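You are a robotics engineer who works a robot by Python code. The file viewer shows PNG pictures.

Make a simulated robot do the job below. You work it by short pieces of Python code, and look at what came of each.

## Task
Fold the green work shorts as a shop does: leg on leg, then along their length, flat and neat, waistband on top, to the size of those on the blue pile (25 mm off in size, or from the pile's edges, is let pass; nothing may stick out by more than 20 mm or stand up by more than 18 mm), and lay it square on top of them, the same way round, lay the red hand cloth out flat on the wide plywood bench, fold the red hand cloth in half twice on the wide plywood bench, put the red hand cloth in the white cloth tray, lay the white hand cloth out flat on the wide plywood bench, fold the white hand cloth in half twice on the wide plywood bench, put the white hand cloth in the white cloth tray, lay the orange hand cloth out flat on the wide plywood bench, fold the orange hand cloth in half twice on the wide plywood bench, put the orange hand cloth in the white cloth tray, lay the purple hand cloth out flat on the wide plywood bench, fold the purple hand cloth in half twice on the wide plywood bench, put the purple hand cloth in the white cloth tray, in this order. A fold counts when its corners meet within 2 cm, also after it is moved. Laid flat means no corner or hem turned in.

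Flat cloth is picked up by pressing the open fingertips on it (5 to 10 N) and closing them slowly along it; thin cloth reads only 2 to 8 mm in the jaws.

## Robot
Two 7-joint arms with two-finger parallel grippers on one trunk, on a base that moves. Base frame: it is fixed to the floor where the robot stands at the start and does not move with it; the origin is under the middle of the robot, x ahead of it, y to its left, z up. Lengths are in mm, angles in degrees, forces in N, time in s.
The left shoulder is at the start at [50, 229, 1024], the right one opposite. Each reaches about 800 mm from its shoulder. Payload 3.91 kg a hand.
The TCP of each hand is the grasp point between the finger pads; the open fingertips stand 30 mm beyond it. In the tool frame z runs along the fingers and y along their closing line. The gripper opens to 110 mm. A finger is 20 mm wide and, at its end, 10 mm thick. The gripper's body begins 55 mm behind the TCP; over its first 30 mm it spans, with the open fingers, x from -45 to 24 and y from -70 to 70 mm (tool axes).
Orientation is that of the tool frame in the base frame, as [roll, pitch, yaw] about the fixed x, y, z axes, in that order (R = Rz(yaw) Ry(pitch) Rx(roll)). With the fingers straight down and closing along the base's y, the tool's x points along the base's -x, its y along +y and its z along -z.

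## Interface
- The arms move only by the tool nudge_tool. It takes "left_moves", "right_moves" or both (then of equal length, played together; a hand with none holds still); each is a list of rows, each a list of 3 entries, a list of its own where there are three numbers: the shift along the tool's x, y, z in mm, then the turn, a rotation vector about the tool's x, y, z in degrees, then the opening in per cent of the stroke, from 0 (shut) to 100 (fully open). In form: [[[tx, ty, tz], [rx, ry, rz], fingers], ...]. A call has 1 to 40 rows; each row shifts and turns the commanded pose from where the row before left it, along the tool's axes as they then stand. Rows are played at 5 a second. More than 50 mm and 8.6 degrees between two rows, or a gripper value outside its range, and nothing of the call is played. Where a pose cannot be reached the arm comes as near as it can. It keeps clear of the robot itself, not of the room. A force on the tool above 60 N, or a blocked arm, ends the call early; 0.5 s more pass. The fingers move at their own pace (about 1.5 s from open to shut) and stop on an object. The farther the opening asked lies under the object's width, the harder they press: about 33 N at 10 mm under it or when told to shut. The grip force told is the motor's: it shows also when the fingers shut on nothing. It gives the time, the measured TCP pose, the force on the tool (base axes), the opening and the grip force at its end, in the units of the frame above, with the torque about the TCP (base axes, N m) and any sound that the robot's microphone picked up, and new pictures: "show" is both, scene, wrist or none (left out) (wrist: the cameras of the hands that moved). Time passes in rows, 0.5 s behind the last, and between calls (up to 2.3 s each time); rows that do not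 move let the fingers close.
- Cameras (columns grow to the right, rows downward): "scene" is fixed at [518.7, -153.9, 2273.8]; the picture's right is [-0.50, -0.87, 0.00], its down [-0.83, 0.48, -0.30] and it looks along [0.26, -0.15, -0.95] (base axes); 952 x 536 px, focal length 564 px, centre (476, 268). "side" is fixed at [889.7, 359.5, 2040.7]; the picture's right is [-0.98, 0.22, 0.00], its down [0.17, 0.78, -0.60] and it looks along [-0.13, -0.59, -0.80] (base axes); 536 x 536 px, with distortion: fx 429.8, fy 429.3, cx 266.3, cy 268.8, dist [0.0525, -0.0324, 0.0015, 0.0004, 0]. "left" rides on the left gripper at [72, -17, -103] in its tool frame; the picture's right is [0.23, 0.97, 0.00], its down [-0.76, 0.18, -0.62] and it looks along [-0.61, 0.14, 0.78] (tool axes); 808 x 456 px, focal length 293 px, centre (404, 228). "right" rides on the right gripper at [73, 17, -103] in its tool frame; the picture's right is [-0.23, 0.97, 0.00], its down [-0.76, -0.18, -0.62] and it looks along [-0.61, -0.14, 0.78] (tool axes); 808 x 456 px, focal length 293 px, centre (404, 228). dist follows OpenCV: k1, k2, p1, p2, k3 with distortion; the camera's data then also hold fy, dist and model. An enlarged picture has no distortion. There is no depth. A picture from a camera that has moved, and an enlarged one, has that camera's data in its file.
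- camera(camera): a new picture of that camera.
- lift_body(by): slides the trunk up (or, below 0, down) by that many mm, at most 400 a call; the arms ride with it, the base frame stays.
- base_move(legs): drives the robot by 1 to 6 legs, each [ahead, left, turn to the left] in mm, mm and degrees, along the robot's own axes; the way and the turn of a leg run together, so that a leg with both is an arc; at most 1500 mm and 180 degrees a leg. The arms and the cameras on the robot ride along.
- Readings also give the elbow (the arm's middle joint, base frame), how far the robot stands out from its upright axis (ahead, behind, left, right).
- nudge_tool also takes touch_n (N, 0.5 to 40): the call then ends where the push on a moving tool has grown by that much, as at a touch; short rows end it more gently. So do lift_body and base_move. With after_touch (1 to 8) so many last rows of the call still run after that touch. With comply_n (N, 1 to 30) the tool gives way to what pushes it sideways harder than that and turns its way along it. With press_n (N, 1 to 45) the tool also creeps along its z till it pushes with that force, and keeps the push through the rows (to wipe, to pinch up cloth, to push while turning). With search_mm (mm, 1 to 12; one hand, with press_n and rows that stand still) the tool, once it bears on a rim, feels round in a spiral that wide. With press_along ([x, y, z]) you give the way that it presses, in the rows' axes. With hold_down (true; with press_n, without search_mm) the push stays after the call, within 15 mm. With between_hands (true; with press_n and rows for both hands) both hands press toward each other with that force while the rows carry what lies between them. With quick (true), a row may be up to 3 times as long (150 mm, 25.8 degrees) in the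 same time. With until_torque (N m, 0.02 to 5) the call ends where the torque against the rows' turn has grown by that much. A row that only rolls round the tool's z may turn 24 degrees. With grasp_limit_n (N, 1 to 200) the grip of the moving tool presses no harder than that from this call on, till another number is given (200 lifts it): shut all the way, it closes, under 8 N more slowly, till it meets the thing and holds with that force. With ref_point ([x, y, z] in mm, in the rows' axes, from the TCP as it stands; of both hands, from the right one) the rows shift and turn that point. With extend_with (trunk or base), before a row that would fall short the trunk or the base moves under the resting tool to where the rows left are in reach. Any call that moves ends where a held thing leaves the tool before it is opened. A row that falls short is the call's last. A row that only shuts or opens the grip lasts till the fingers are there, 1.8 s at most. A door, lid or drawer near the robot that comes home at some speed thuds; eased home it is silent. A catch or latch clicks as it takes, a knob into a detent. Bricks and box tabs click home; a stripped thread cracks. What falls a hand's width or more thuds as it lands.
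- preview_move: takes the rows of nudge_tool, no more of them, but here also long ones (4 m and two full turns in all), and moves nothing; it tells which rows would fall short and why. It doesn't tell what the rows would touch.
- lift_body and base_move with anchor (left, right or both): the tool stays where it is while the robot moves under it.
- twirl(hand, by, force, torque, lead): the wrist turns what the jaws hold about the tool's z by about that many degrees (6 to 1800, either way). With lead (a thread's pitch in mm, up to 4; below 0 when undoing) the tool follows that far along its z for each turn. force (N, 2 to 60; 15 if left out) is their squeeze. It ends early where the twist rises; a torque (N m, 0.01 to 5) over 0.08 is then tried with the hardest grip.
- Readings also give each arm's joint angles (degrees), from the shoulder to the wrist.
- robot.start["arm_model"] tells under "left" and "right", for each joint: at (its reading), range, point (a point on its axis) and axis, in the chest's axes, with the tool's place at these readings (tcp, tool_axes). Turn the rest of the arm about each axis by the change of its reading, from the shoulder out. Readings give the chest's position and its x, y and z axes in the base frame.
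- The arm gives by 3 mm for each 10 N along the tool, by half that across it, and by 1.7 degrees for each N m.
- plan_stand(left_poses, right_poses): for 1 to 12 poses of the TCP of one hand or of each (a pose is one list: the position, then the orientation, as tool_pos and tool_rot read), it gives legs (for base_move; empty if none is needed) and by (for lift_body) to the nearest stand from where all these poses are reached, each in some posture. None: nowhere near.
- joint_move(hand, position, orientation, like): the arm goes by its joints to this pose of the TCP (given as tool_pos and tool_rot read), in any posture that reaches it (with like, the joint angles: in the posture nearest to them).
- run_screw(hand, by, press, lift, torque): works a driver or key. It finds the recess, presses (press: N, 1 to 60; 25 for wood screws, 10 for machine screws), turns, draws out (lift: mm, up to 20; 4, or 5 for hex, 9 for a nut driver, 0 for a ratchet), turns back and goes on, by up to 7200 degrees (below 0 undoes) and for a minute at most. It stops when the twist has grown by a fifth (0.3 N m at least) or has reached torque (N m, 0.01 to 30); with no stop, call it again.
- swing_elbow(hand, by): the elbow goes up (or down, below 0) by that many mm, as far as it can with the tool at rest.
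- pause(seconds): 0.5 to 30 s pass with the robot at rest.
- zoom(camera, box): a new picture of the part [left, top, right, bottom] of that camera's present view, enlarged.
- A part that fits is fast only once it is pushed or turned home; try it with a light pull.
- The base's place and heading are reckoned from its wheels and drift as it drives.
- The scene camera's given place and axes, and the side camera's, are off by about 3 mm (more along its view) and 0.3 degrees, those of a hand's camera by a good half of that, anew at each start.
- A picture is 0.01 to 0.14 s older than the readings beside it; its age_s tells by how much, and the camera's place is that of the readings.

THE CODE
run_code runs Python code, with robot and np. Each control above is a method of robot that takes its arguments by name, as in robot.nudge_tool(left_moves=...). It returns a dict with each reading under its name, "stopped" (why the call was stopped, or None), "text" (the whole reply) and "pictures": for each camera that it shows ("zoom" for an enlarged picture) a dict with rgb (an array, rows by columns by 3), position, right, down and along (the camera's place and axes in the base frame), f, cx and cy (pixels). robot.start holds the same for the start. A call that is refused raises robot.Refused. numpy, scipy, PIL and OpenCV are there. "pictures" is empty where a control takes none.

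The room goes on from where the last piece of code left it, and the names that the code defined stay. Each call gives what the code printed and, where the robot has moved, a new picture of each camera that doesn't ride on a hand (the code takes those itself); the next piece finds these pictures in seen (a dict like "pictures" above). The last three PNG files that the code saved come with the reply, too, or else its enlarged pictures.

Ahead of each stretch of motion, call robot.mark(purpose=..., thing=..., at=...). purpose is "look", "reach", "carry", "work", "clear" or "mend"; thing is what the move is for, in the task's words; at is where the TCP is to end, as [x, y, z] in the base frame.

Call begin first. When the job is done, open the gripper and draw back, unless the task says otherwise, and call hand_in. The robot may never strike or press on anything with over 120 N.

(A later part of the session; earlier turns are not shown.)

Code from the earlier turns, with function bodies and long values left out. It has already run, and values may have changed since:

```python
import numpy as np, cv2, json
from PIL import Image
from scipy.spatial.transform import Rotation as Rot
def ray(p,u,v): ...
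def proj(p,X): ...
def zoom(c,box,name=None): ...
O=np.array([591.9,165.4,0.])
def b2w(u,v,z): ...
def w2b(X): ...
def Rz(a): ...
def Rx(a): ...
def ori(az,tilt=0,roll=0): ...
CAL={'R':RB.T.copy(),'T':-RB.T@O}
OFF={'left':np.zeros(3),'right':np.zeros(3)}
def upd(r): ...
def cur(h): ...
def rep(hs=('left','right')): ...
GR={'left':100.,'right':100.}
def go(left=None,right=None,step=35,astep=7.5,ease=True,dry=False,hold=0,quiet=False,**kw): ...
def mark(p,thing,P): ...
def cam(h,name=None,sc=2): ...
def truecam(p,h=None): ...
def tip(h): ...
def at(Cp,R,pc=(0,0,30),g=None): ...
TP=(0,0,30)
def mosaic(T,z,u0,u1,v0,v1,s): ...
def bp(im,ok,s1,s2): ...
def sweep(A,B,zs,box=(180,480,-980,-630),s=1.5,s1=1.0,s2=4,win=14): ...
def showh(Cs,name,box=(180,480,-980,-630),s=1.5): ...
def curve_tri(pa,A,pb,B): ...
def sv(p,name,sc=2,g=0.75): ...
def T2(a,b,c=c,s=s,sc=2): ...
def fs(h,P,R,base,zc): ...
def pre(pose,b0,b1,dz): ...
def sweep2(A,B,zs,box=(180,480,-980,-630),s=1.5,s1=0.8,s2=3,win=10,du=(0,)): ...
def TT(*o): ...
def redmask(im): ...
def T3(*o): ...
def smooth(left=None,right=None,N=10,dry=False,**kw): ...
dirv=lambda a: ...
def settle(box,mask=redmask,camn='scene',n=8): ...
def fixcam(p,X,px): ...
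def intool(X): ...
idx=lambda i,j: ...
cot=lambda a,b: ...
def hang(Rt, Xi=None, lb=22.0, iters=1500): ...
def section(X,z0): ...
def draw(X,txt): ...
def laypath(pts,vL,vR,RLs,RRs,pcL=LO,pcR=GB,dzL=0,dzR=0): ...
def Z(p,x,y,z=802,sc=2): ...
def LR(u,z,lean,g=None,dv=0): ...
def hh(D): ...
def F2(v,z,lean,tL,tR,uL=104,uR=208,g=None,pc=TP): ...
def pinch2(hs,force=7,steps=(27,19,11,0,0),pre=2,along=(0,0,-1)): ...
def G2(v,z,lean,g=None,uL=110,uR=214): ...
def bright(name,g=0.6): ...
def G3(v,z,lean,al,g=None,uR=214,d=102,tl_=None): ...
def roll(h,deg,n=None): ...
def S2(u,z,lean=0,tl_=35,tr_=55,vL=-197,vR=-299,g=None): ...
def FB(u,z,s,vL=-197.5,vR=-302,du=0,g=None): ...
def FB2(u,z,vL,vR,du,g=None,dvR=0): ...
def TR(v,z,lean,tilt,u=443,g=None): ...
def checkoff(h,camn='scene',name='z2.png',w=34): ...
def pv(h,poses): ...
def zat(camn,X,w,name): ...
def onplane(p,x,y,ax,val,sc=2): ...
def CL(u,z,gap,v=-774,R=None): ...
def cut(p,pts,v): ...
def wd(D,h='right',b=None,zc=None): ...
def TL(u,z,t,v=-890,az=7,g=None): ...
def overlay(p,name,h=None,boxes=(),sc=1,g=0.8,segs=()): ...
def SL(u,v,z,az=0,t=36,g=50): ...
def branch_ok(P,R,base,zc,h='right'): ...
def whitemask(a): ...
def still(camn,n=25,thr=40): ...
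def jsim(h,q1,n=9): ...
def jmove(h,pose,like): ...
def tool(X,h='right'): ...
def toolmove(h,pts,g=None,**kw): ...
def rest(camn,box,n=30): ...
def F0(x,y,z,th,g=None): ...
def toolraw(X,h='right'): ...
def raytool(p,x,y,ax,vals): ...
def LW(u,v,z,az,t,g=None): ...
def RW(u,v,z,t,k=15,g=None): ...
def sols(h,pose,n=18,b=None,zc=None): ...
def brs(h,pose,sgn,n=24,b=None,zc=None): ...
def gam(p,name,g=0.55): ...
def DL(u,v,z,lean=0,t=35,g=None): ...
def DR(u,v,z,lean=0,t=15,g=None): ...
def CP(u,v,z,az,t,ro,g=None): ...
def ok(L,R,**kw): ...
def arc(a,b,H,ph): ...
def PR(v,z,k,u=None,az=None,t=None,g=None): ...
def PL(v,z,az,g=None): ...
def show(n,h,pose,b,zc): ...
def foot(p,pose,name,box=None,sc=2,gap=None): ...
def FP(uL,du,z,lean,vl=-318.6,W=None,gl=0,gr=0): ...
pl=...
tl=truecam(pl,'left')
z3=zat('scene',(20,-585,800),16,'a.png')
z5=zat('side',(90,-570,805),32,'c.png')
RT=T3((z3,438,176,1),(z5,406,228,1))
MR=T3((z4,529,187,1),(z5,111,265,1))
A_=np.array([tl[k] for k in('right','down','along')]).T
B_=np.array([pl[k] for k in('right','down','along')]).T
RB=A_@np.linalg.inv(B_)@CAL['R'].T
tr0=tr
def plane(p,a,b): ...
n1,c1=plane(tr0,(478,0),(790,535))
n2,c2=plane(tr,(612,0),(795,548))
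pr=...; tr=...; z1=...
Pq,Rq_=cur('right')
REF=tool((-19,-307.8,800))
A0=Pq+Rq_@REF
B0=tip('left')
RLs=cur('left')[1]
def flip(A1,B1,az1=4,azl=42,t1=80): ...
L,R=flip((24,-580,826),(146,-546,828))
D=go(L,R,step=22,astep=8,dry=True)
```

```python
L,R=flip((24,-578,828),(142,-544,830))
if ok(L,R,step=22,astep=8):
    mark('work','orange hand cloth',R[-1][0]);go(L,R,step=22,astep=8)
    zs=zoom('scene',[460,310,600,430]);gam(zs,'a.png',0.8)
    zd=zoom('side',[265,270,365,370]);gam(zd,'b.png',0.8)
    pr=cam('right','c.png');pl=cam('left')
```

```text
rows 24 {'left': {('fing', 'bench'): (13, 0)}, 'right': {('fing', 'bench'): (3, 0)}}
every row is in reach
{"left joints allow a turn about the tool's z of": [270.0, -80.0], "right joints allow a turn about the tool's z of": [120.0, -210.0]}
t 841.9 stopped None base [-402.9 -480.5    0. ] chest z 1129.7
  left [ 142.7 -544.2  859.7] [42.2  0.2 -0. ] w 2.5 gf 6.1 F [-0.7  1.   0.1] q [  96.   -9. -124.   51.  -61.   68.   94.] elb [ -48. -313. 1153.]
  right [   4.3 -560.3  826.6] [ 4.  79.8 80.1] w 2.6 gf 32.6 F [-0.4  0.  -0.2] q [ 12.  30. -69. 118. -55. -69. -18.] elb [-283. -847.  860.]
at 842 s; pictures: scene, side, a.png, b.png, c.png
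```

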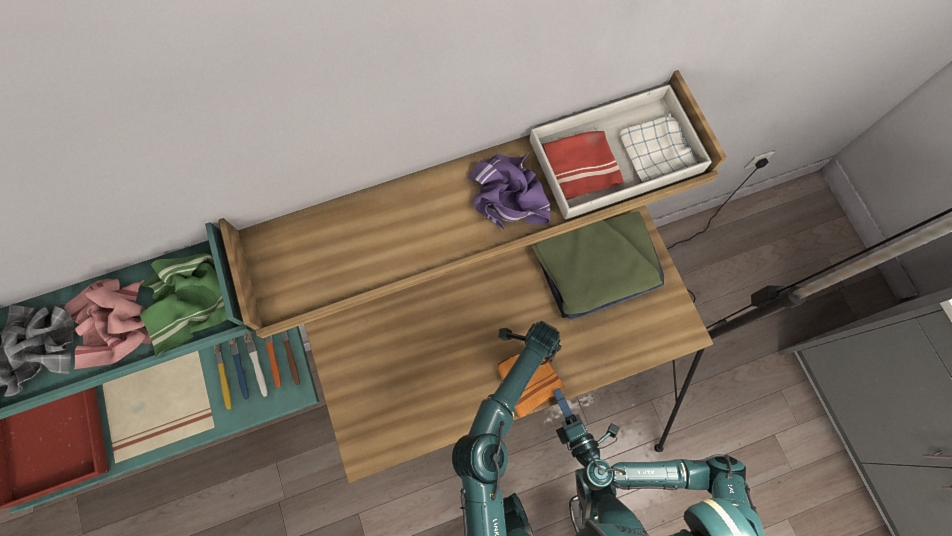

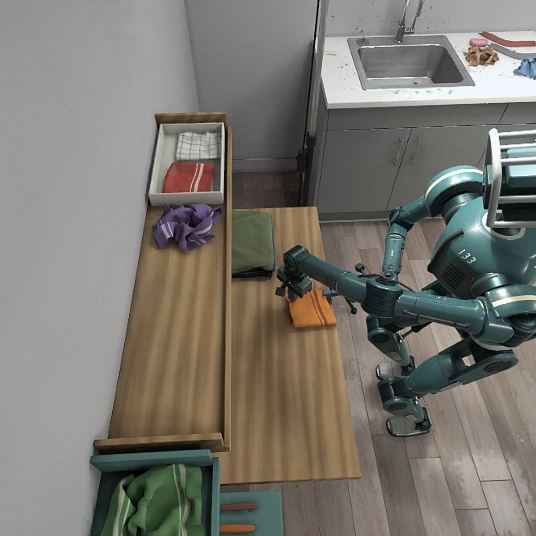

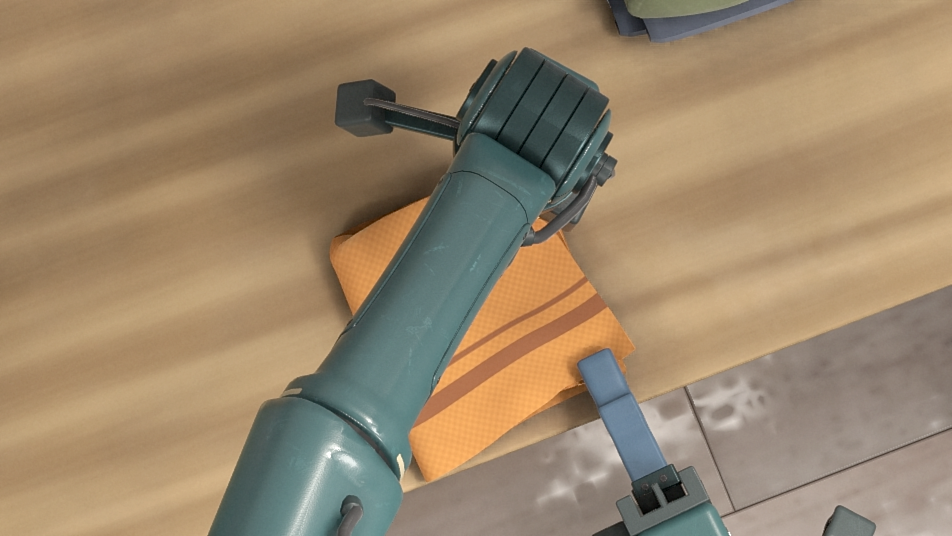

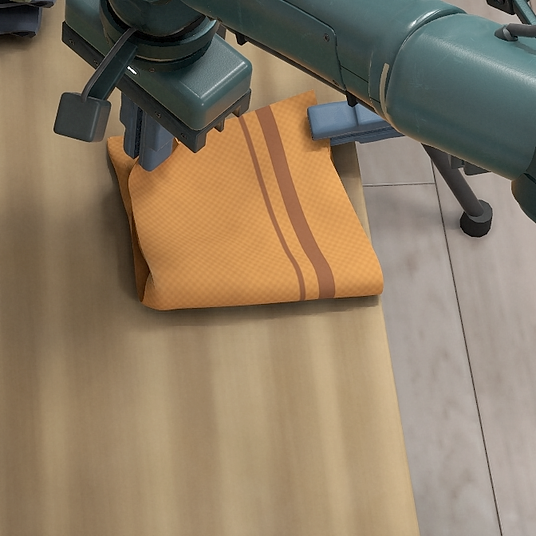

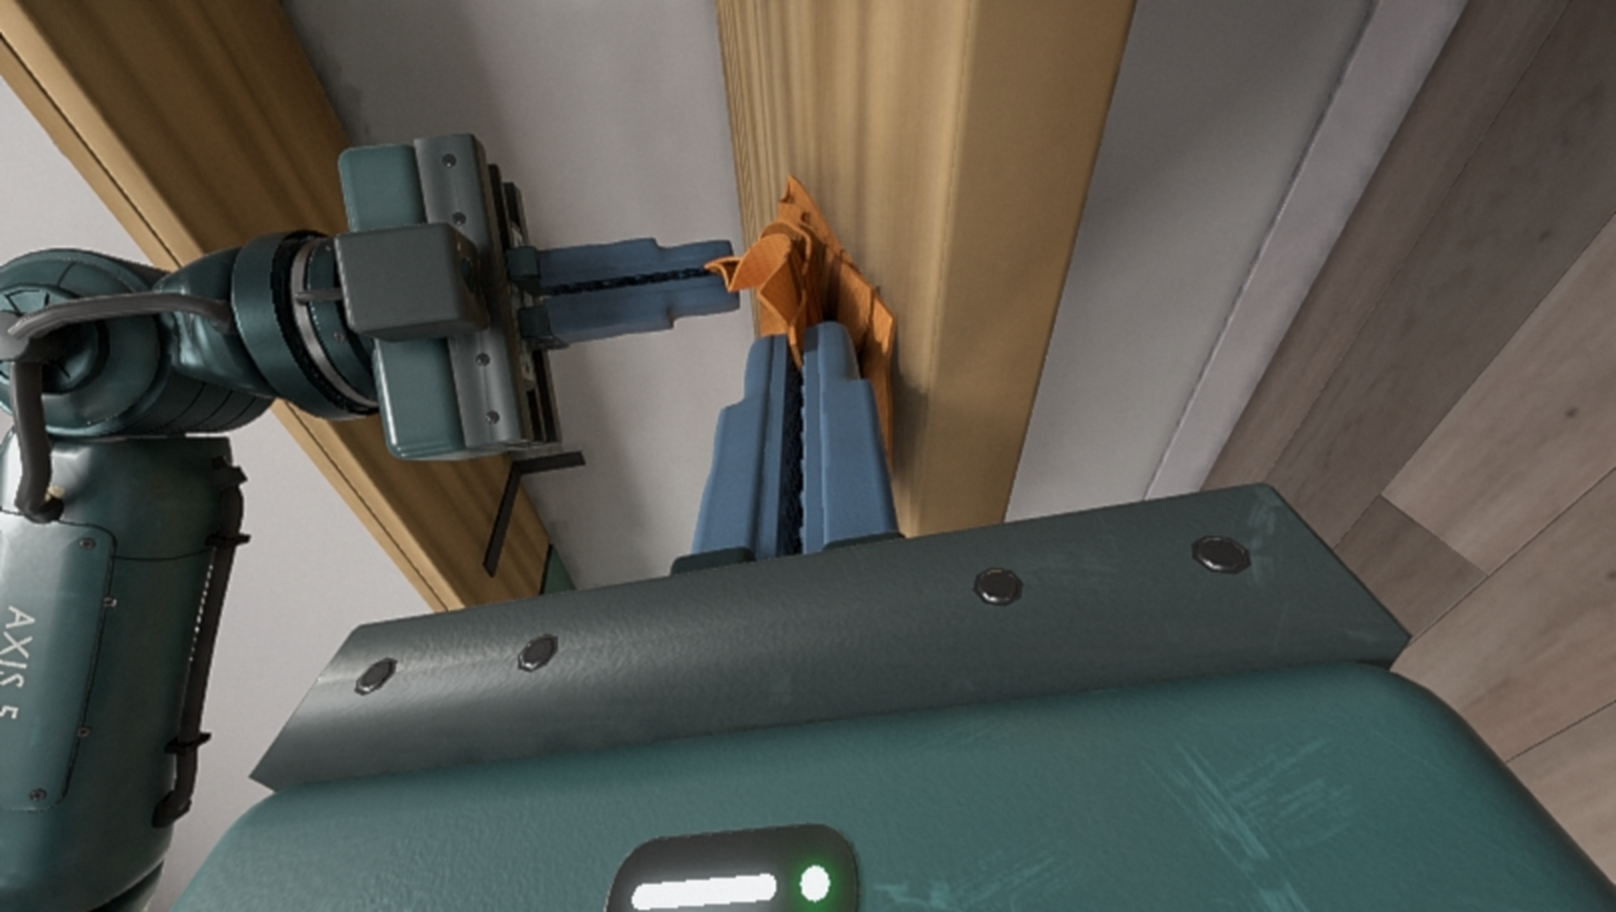

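```python
tr=truecam(pr,'right');tl=truecam(pl,'left')
print('LB',T3((zs,635,347,1),(zd,315,92,1)),T3((zs,635,347,1),(tr,729,287,2)))
for n,X in(('RT',(35,-583,804)),('RB',(21.5,-583,802)),('MR',(157,-565,815))): print(n,proj(tr,b2w(*X))*2,proj(zs,b2w(*X)),proj(zd,b2w(*X)),proj(tl,b2w(*X))*2)
print('MR',T3((zd,107,139,1),(tr,790,177,2)))
print('loop near',T3((zs,428,481,1),(zd,383,290,1)),'loop far',T3((zs,331,255,1),(zd,146,306,1)))
zr=zoom('right',[320,70,480,190]);gam(zr,'a.png',0.8);Image.fromarray(pl['rgb']).resize((1616,912)).save('b.png')
z3=zat('scene',(25,-580,810),14,'c.png')
```

```text
LB (array([  27.8, -582.1,  838.2]), [2.4, 2.4]) (array([  29.9, -582.6,  839.8]), [0.3, 0.3])
RT [878.6 255.4] [622.4 344.5] [294.5 120.1] [637.8 539. ]
RB [904.1 279.7] [630.9 367.4] [315. 121.] [614.6 548.7]
MR [769.8 178. ] [515.7 153.3] [108.5 141.5] [892.4 361.9]
MR (array([ 156.4, -567.6,  808.5]), [3.2, 3.2])
loop near (array([   0.9, -448.7,  818. ]), [1.8, 1.8]) loop far (array([ 141.1, -444. ,  815.4]), [2.4, 2.4])
at 842 s; pictures: a.png, b.png, c.png
```

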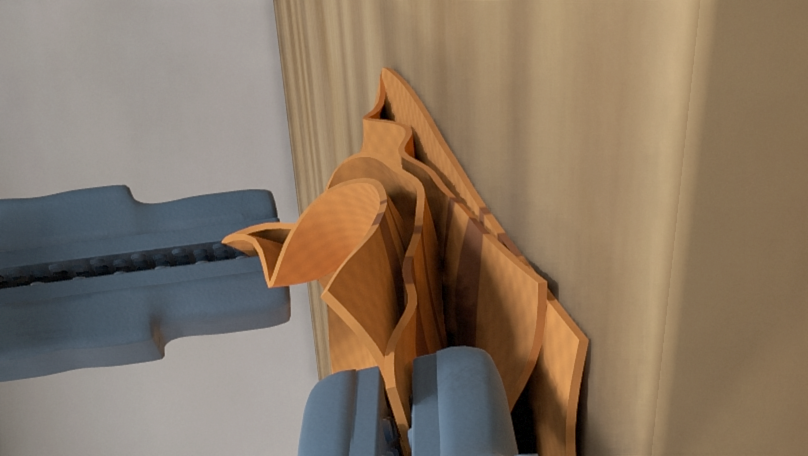

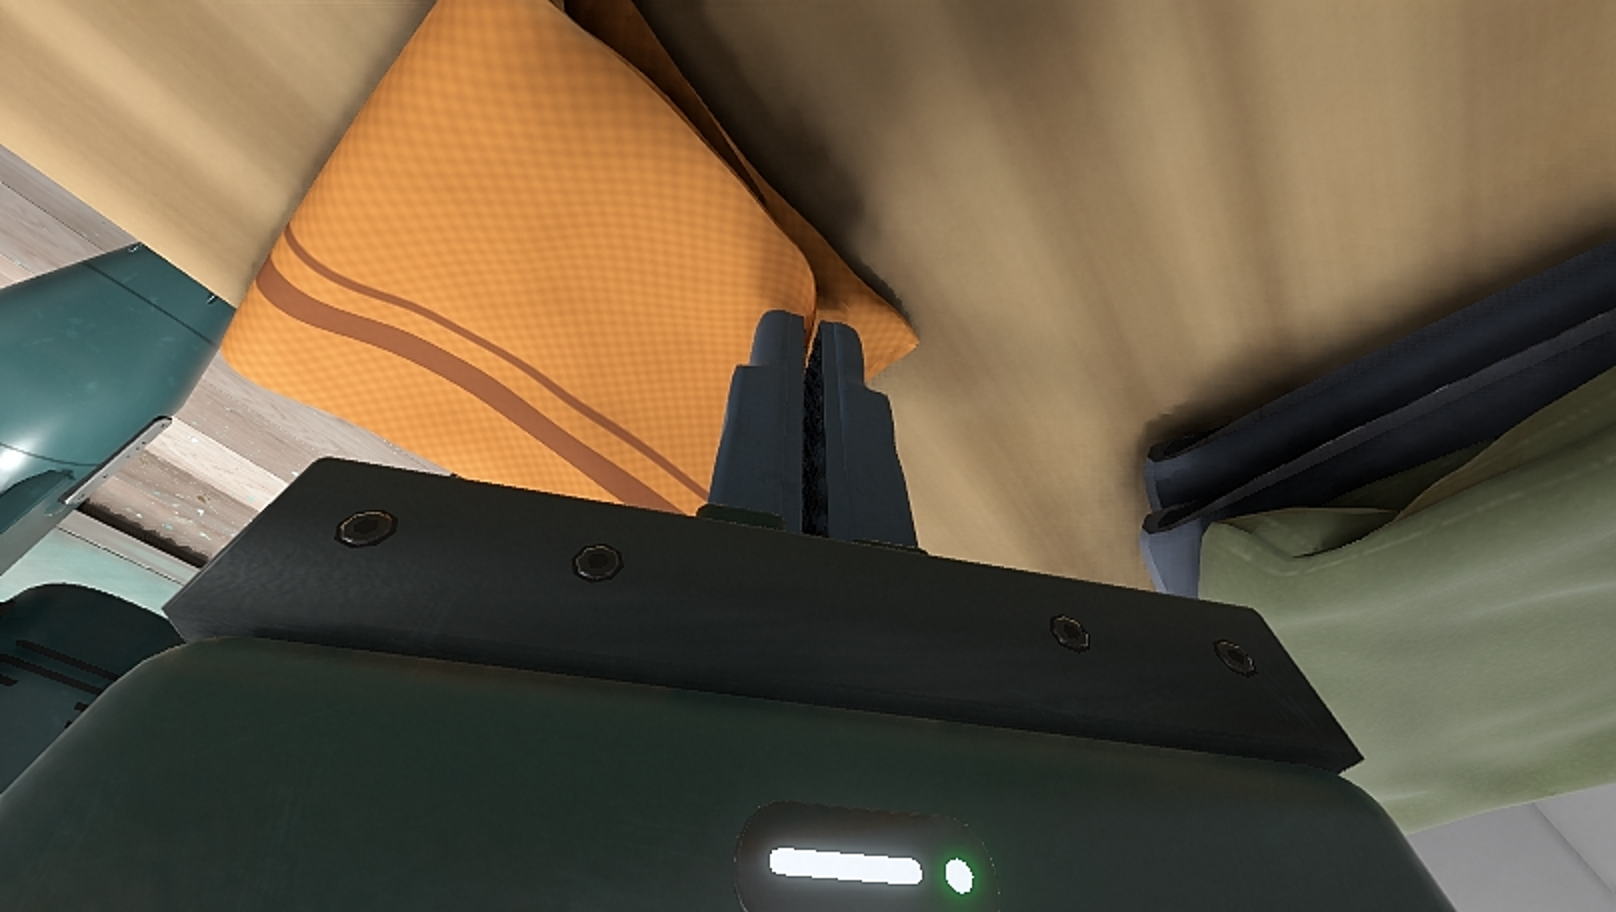

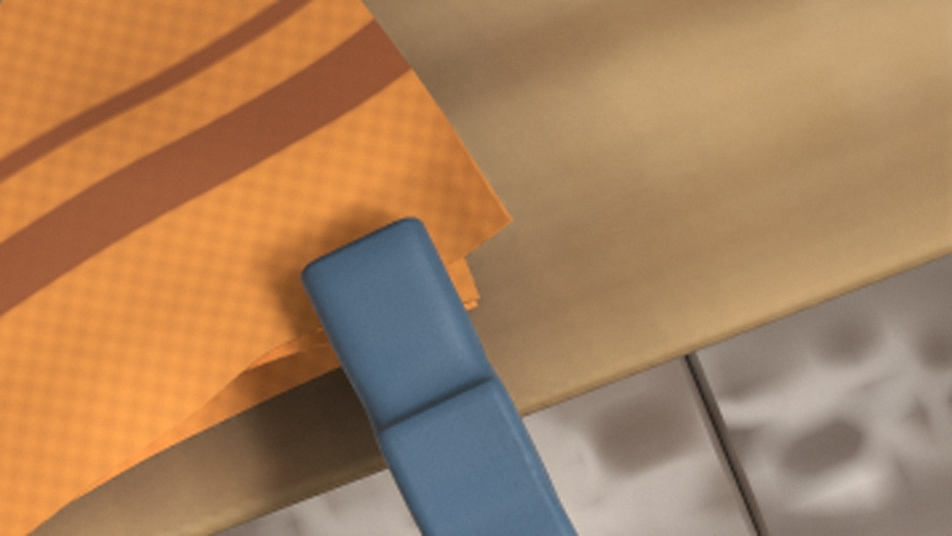

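```python
tz=truecam(zr,'right')
print('LB',T3((z3,514,220,1),(tz,323,293,1)))
print('LT',T3((z3,479,298,1),(tz,388,356,1)))
print('RB',T3((z3,478,305,1),(tz,588,338,1)), Z(z3,478,305,802,1))
print('RB pred',proj(z3,b2w(21.5,-583,802)),'RT pred',proj(z3,b2w(35,-583,804)))
for u in (18,21.5,25): print('RB ray',onplane(tz,588,338,0,u,1))
for u in (31,35,39): print('RT ray',onplane(tz,545,281,0,u,1))
for u in (150,157): print('MR ray',onplane(tz,386,68,0,u,1))
for u in (115,122,130): print("ML ray",onplane(tz,222,240,0,u,1))
print('MR left cam',Z(tl,919,344,808),Z(tl,919,344,815),tip('left'),tip('right'))
```

```text
LB (array([  28.2, -582.5,  834.1]), [1.8, 1.8])
LT (array([  20.1, -575.6,  827.6]), [0.2, 0.2])
RB (array([  18.7, -577.4,  804.6]), [1.7, 1.7]) [  19.7 -579.3  802. ]
RB pred [495.  286.4] RT pred [464.3 204.5]
RB ray [  18.  -575.9  804.3]
RB ray [  21.5 -573.8  803.1]
RB ray [  25.  -571.7  801.9]
RT ray [  31.  -577.   805.9]
RT ray [  35.  -574.9  804.8]
RT ray [  39.  -572.8  803.6]
MR ray [ 150.  -567.2  807.5]
MR ray [ 157.  -565.   806.5]
ML ray [ 115.  -550.1  846.2]
ML ray [ 122.  -547.   846.3]
ML ray [ 130.  -543.5  846.5]
MR left cam [ 165.  -568.1  808. ] [ 165.9 -564.3  815. ] [ 142.9 -544.2  829.7] [  33.7 -558.2  821.3]
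at 842 s; pictures: none, as the robot has not moved
```

```python
Pq,Rq_=cur('right');Rn=Rq_@Rz(5)
a=Pq+Rq_@REF
Rv=[at(a+[2,1,-8],Rn,REF,0)]*1
L=[CP(145,-546,817,52,0,0,0)]
if ok(L,Rv,step=6):
    go(L,Rv,step=6,quiet=True)
    L=[CP(147,-546,818,53,0,0,12),CP(149,-546,828,55,0,0,18),CP(140,-535,868,62,0,0,30),CP(85,-490,872,92,0,0,70)]
    D=go(L,[(None,None,None)]*4,step=[4,6,20,30],dry=True);print(hh(D))
    if ok(L,None,step=[4,6,20,30]):
        go(L,None,step=[4,6,20,30]);rep(['right'])
        zs=zoom('scene',[460,310,600,430]);gam(zs,'a.png',0.8)
        zd=zoom('side',[265,270,365,370]);gam(zd,'b.png',0.8)
        zr=zoom('right',[320,60,480,190]);gam(zr,'c.png',0.8);pl=cam('left')
```

```text
rows 3 {'left': {('fing', 'bench'): (17, 2)}, 'right': {('fing', 'bench'): (4, 2)}}
every row is in reach
{"left joints allow a turn about the tool's z of": [270.0, -70.0], "right joints allow a turn about the tool's z of": [120.0, -220.0]}
rows 10 {'left': {('fing', 'bench'): (17, 0)}, 'right': {('fing', 'bench'): (5, 0)}}
every row is in reach
[81, 85, 90, 88, 88, 81, 71, 64, 63, 64]
rows 10 {'left': {('fing', 'bench'): (17, 0)}}
every row is in reach
{"left joints allow a turn about the tool's z of": [330.0, -20.0]}
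t 845.4 stopped None base [-402.9 -480.5    0. ] chest z 1130.6
  left [  85.5 -489.3  903. ] [91.9  0.2 -0. ] w 77.0 gf 0.0 F [-0.6  0.4 -0.4] q [ 110.    5. -126.   82.  -61.   61.  154.] elb [ -57. -239. 1227.]
t 845.4 stopped None base [-402.9 -480.5    0. ] chest z 1130.6
  right [   6.3 -559.3  821.2] [ 4.  79.9 84.8] w 2.6 gf 32.8 F [-0.9 -0.3  0.9] q [ 12.  30. -69. 116. -56. -68. -12.] elb [-284. -845.  860.]
at 845 s; pictures: scene, side, a.png, b.png, c.png
```

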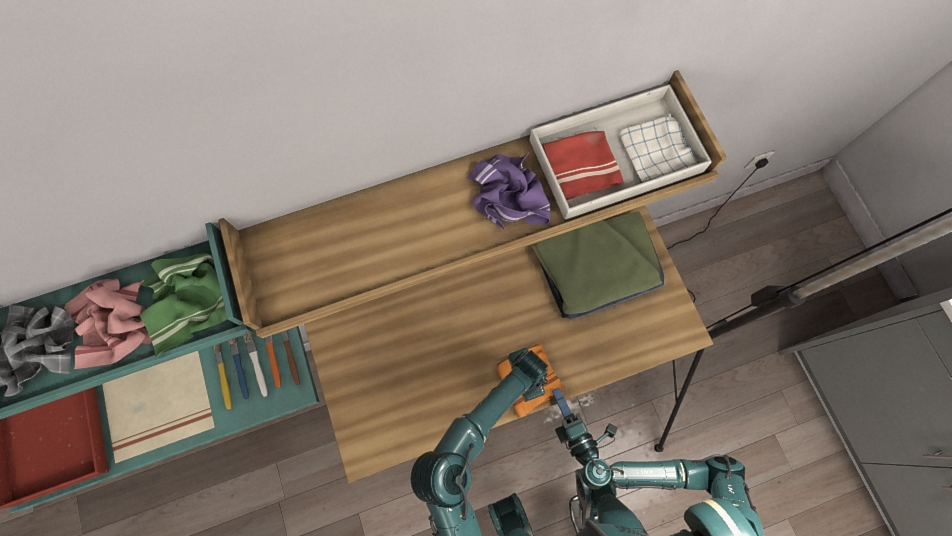

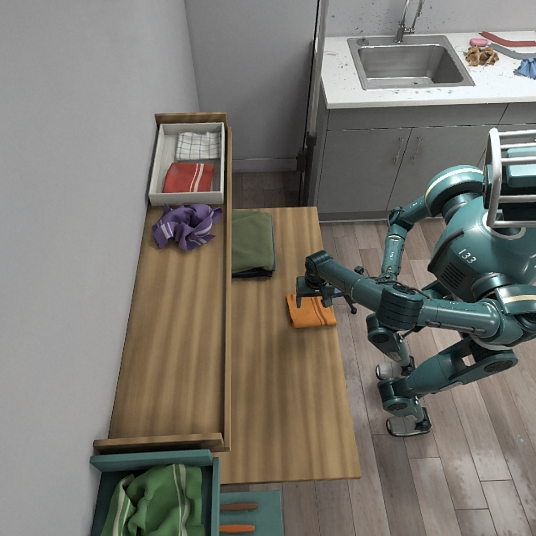

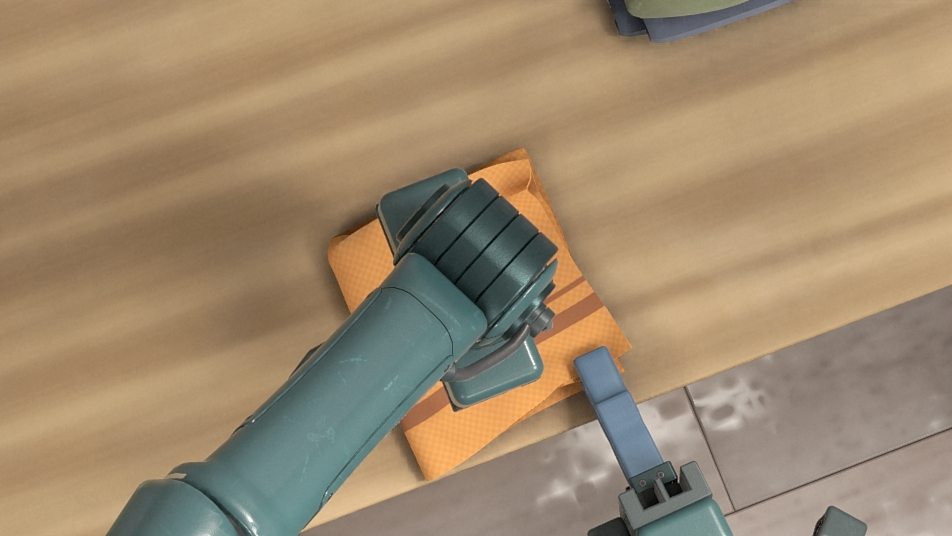

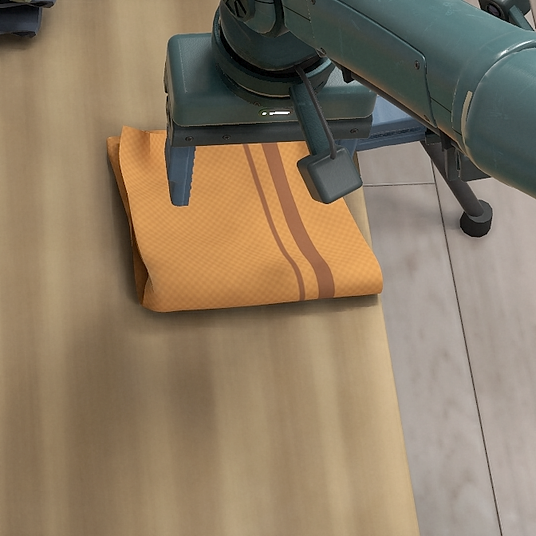

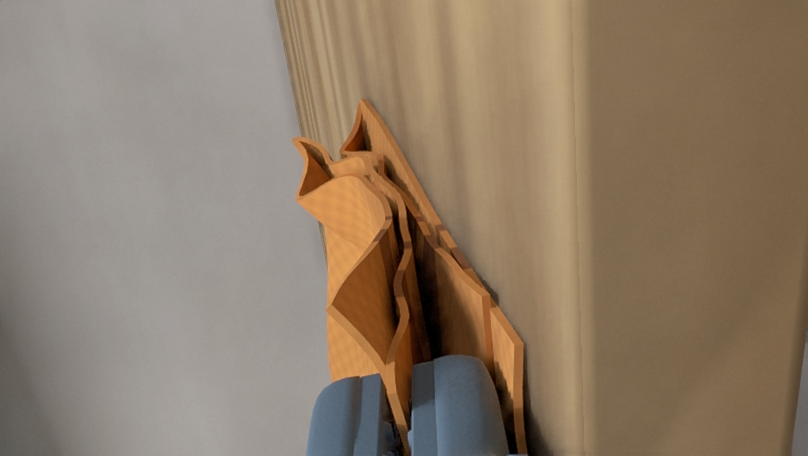

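```python
tz=truecam(zr,'right')
print('ML',T3((zs,530,159,1),(zd,122,127,1)),T3((zs,530,159,1),(tz,293,139,1)))
print('MR',T3((zs,526,148,1),(zd,107,139,1)),T3((zs,526,148,1),(tz,362,99,1)))
print('bump',T3((zs,529,191,1),(tz,297,198,1)))
Image.fromarray(pl['rgb']).resize((1616,912)).save('a.png')
z4=zat('side',(135,-445,815),14,'b.png');z5=zat('scene',(135,-450,815),14,'c.png')
```

```text
ML (array([ 149.2, -569.6,  824.6]), [0.8, 0.8]) (array([ 148.7, -566.4,  824.5]), [3.7, 3.7])
MR (array([ 157.9, -572.8,  806.9]), [0.9, 0.9]) (array([ 157.5, -569.4,  807. ]), [3.8, 3.8])
bump (array([ 131.6, -559.2,  826.4]), [3.1, 3.1])
at 845 s; pictures: a.png, b.png, c.png
```

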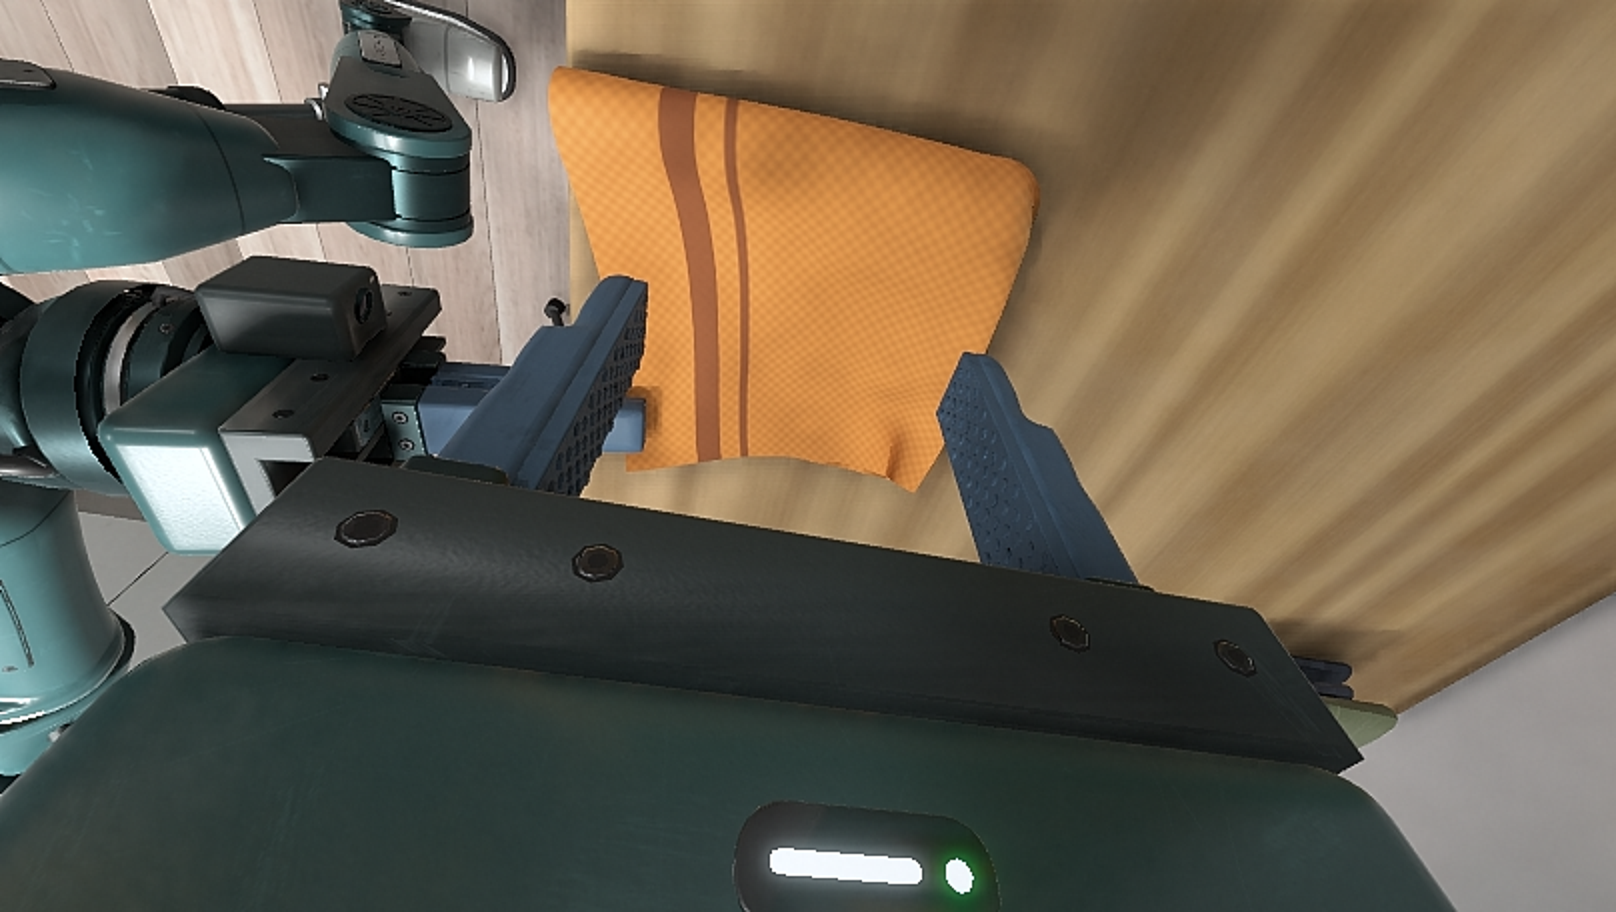

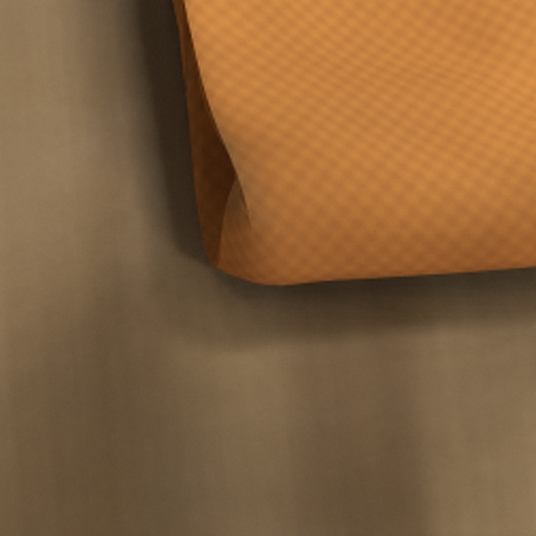

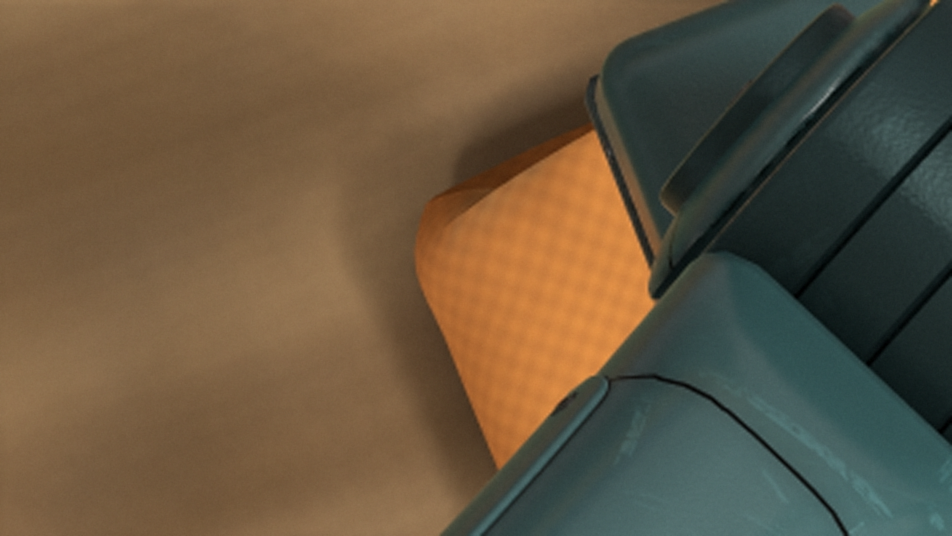

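```python
tl=truecam(pl,'left')
print('loop top',T3((z4,250,215,1),(z5,445,230,1)))
print('told ML',Z(tl,914,492,824),'LB',Z(tl,627,470,830),'fold',Z(tl,560,68,815),Z(tl,1010,158,815))
L=[CP(78,-478,845,92,0,0,70),CP(77,-468,826,92,0,0,70),CP(77,-461,811,92,0,0,70)]
D=go(L,[(None,None,None)]*3,step=[16,10,6],dry=True);print(hh(D))
```

```text
loop top (array([ 139.8, -445.7,  835.6]), [0.3, 0.3])
told ML [ 150.4 -564.6  824. ] LB [  35.1 -578.4  830. ] fold [   4.4 -451.8  815. ] [ 132.8 -440.1  815. ]
rows 9 {'left': {('fing', 'bench'): (11, 8)}, 'right': {('fing', 'bench'): (5, 0)}}
every row is in reach
[63, 60, 57, 53, 51, 49, 48, 48, 48]
at 845 s; pictures: scene, side
```

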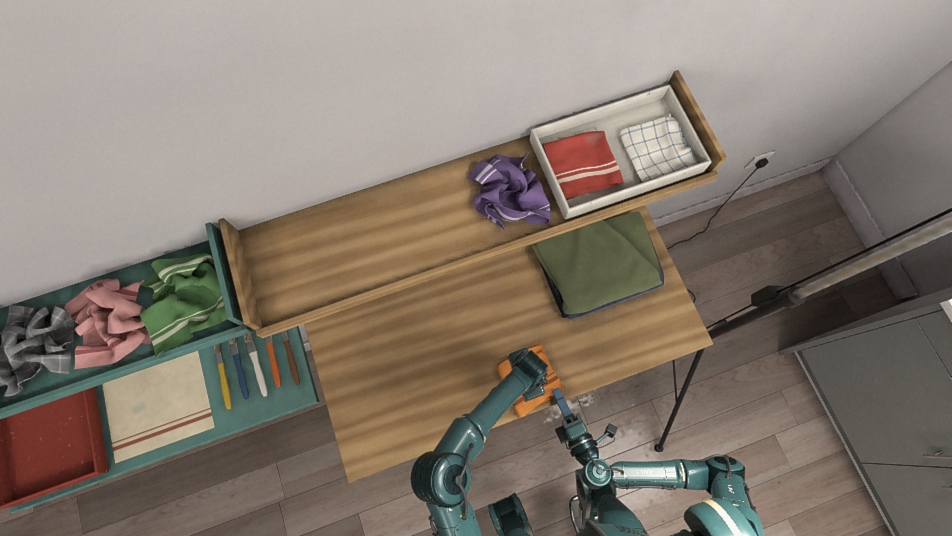

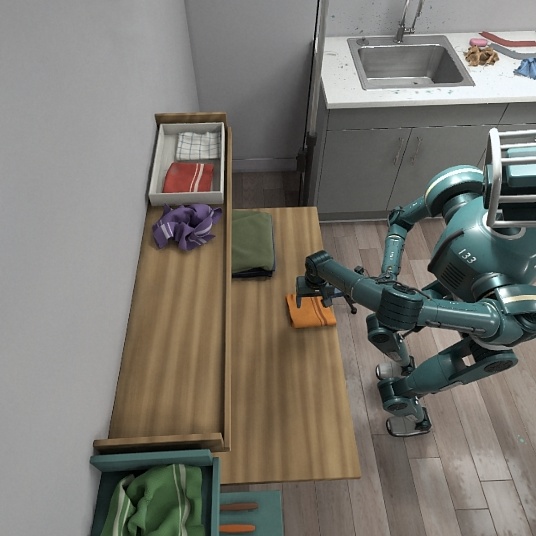

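```python
L=[CP(79,-466,844,95,0,0,72),CP(78,-458,826,95,0,0,72),CP(77.5,-452,809,95,0,0,72)]
if ok(L,None,step=[16,10,6]):
    mark('work','orange hand cloth',L[-1][0]);go(L,None,step=[16,10,6])
    L=[CP(77.5,-452,832,95,0,0,72),CP(98,-510,856,92,0,0,55),CP(112,-548,848,90,0,0,42)]
    if ok(L,None,step=[12,26,20]):
        go(L,None,step=[12,26,20])
        zs=zoom('scene',[460,310,600,430]);gam(zs,'a.png',0.8)
        zd=zoom('side',[265,270,365,370]);gam(zd,'b.png',0.8)
        pl=cam('left','c.png');zr=zoom('right',[320,60,480,190])
```

```text
rows 9 {'left': {('fing', 'bench'): (9, 8)}}
every row is in reach
{"left joints allow a turn about the tool's z of": [330.0, -20.0]}
t 847.7 stopped None base [-402.9 -480.5    0. ] chest z 1129.9
  left [  77.3 -452.7  839. ] [95.   0.1  0. ] w 79.0 gf 0.0 F [-0.7  0.3  0.5] q [ 106.    8. -133.   86.  -66.   53.  158.] elb [ -52. -222. 1204.]
rows 9 {'left': {('fing', 'bench'): (13, 0)}}
every row is in reach
{"left joints allow a turn about the tool's z of": [320.0, -30.0]}
t 850.0 stopped None base [-402.9 -480.5    0.1] chest z 1129.9
  left [ 111.9 -547.8  877.2] [90.4  0.1  0. ] w 47.9 gf 0.2 F [-0.6  1.   0. ] q [ 102.   -7. -126.   63.  -59.   65.  148.] elb [ -50. -301. 1185.]
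at 850 s; pictures: scene, side, a.png, b.png, c.png
```

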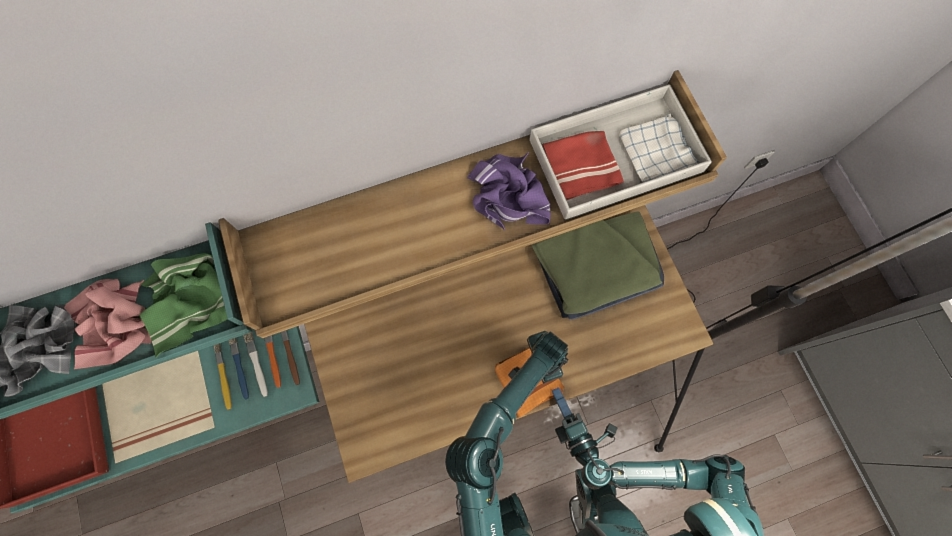

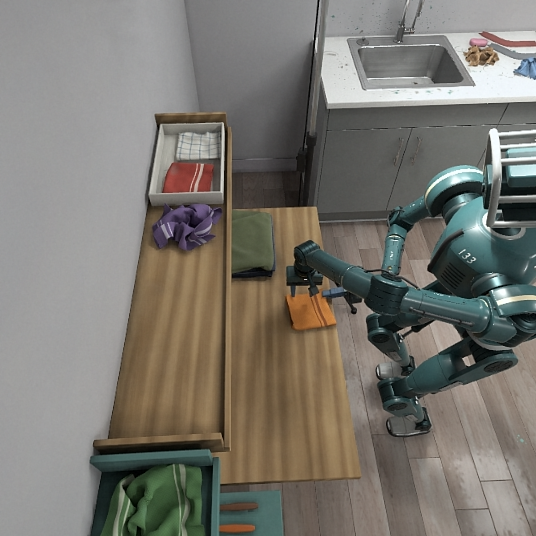

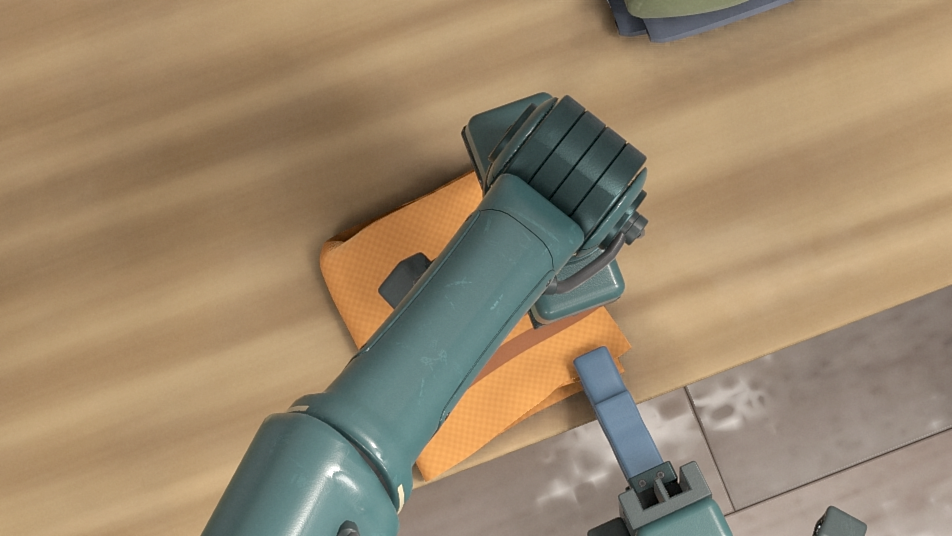

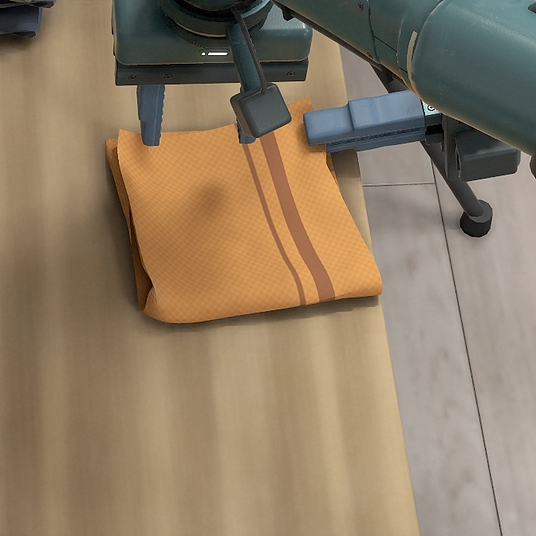

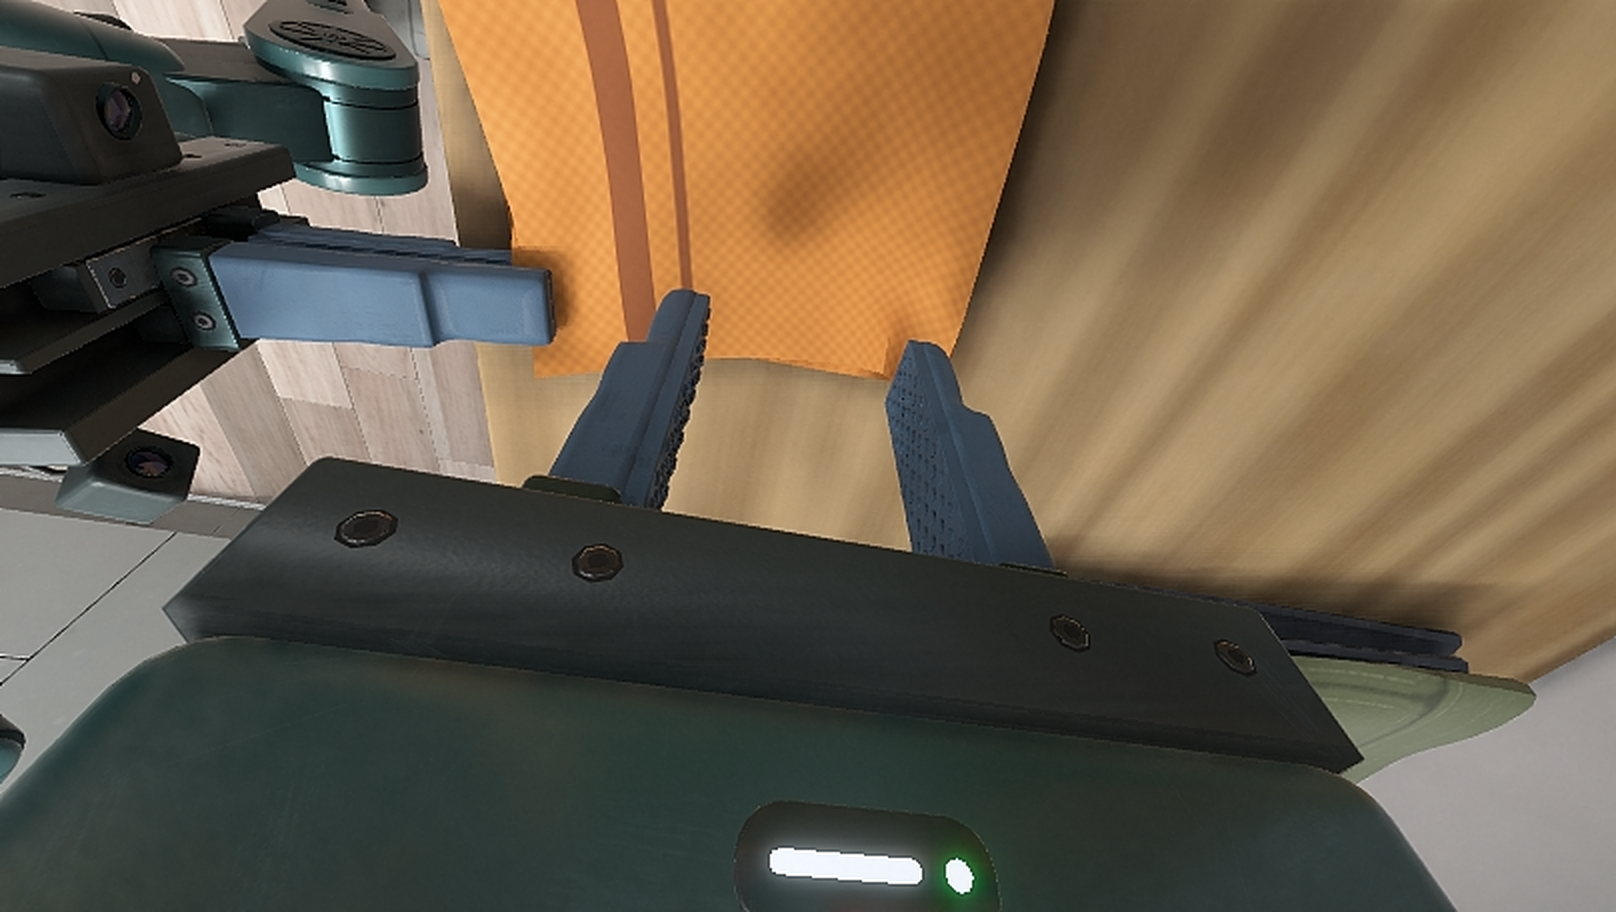

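```python
L=[CP(111,-552,828,90,0,0,42),CP(115,-552,809,90,0,0,42)]
if ok(L,None,step=[12,7]):
    go(L,None,step=[12,7])
    Pq,Rq_=cur('right');T_=tip('right')
    R=[at(T_+[0,0,6],Rq_,TP,10),at(T_+[-1,-14,7],Rq_,TP,11),at(T_+[-8,-45,9],Rq_,TP,14),CP(-20,-618,826,0,82,86,36)]
    L=[(None,None,None),(None,None,None),CP(115,-552,815,90,0,0,42),CP(108,-545,852,80,0,0,44)]
    st=[3,7,14,22]
    if ok(L,R,step=st):
        mark('clear','orange hand cloth',R[-1][0]);go(L,R,step=st)
        zs=zoom('scene',[460,310,600,430]);gam(zs,'a.png',0.8)
        zd=zoom('side',[265,270,365,370]);gam(zd,'b.png',0.8)
        pr=cam('right','c.png');pl=cam('left')
```

```text
rows 6 {'left': {('fing', 'bench'): (9, 5)}}
every row is in reach
{"left joints allow a turn about the tool's z of": [320.0, -30.0]}
t 851.7 stopped None base [-402.9 -480.5    0. ] chest z 1129.9
  left [ 114.9 -552.2  839. ] [89.8  0.1  0. ] w 44.8 gf 0.0 F [-0.8  0.9 -0.1] q [  97.   -9. -127.   58.  -61.   63.  147.] elb [ -49. -313. 1157.]
rows 11 {'left': {('fing', 'bench'): (9, 4)}, 'right': {('fing', 'bench'): (1, 8)}}
every row is in reach
{"left joints allow a turn about the tool's z of": [310.0, -40.0], "right joints allow a turn about the tool's z of": [120.0, -200.0]}
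t 854.4 stopped None base [-402.9 -480.5    0. ] chest z 1130.4
  left [ 108.4 -545.2  882.3] [79.9  0.1  0. ] w 47.9 gf 0.0 F [-0.7  0.4 -0.7] q [ 103.   -5. -124.   65.  -61.   65.  139.] elb [ -50. -294. 1188.]
  right [ -50.  -618.1  829.6] [-0.1 81.9 86.2] w 39.8 gf 0.1 F [0.1 0.1 0.1] q [  3.  40. -69. 126. -66. -73.  -5.] elb [-329. -893.  882.]
at 854 s; pictures: scene, side, a.png, b.png, c.png
```

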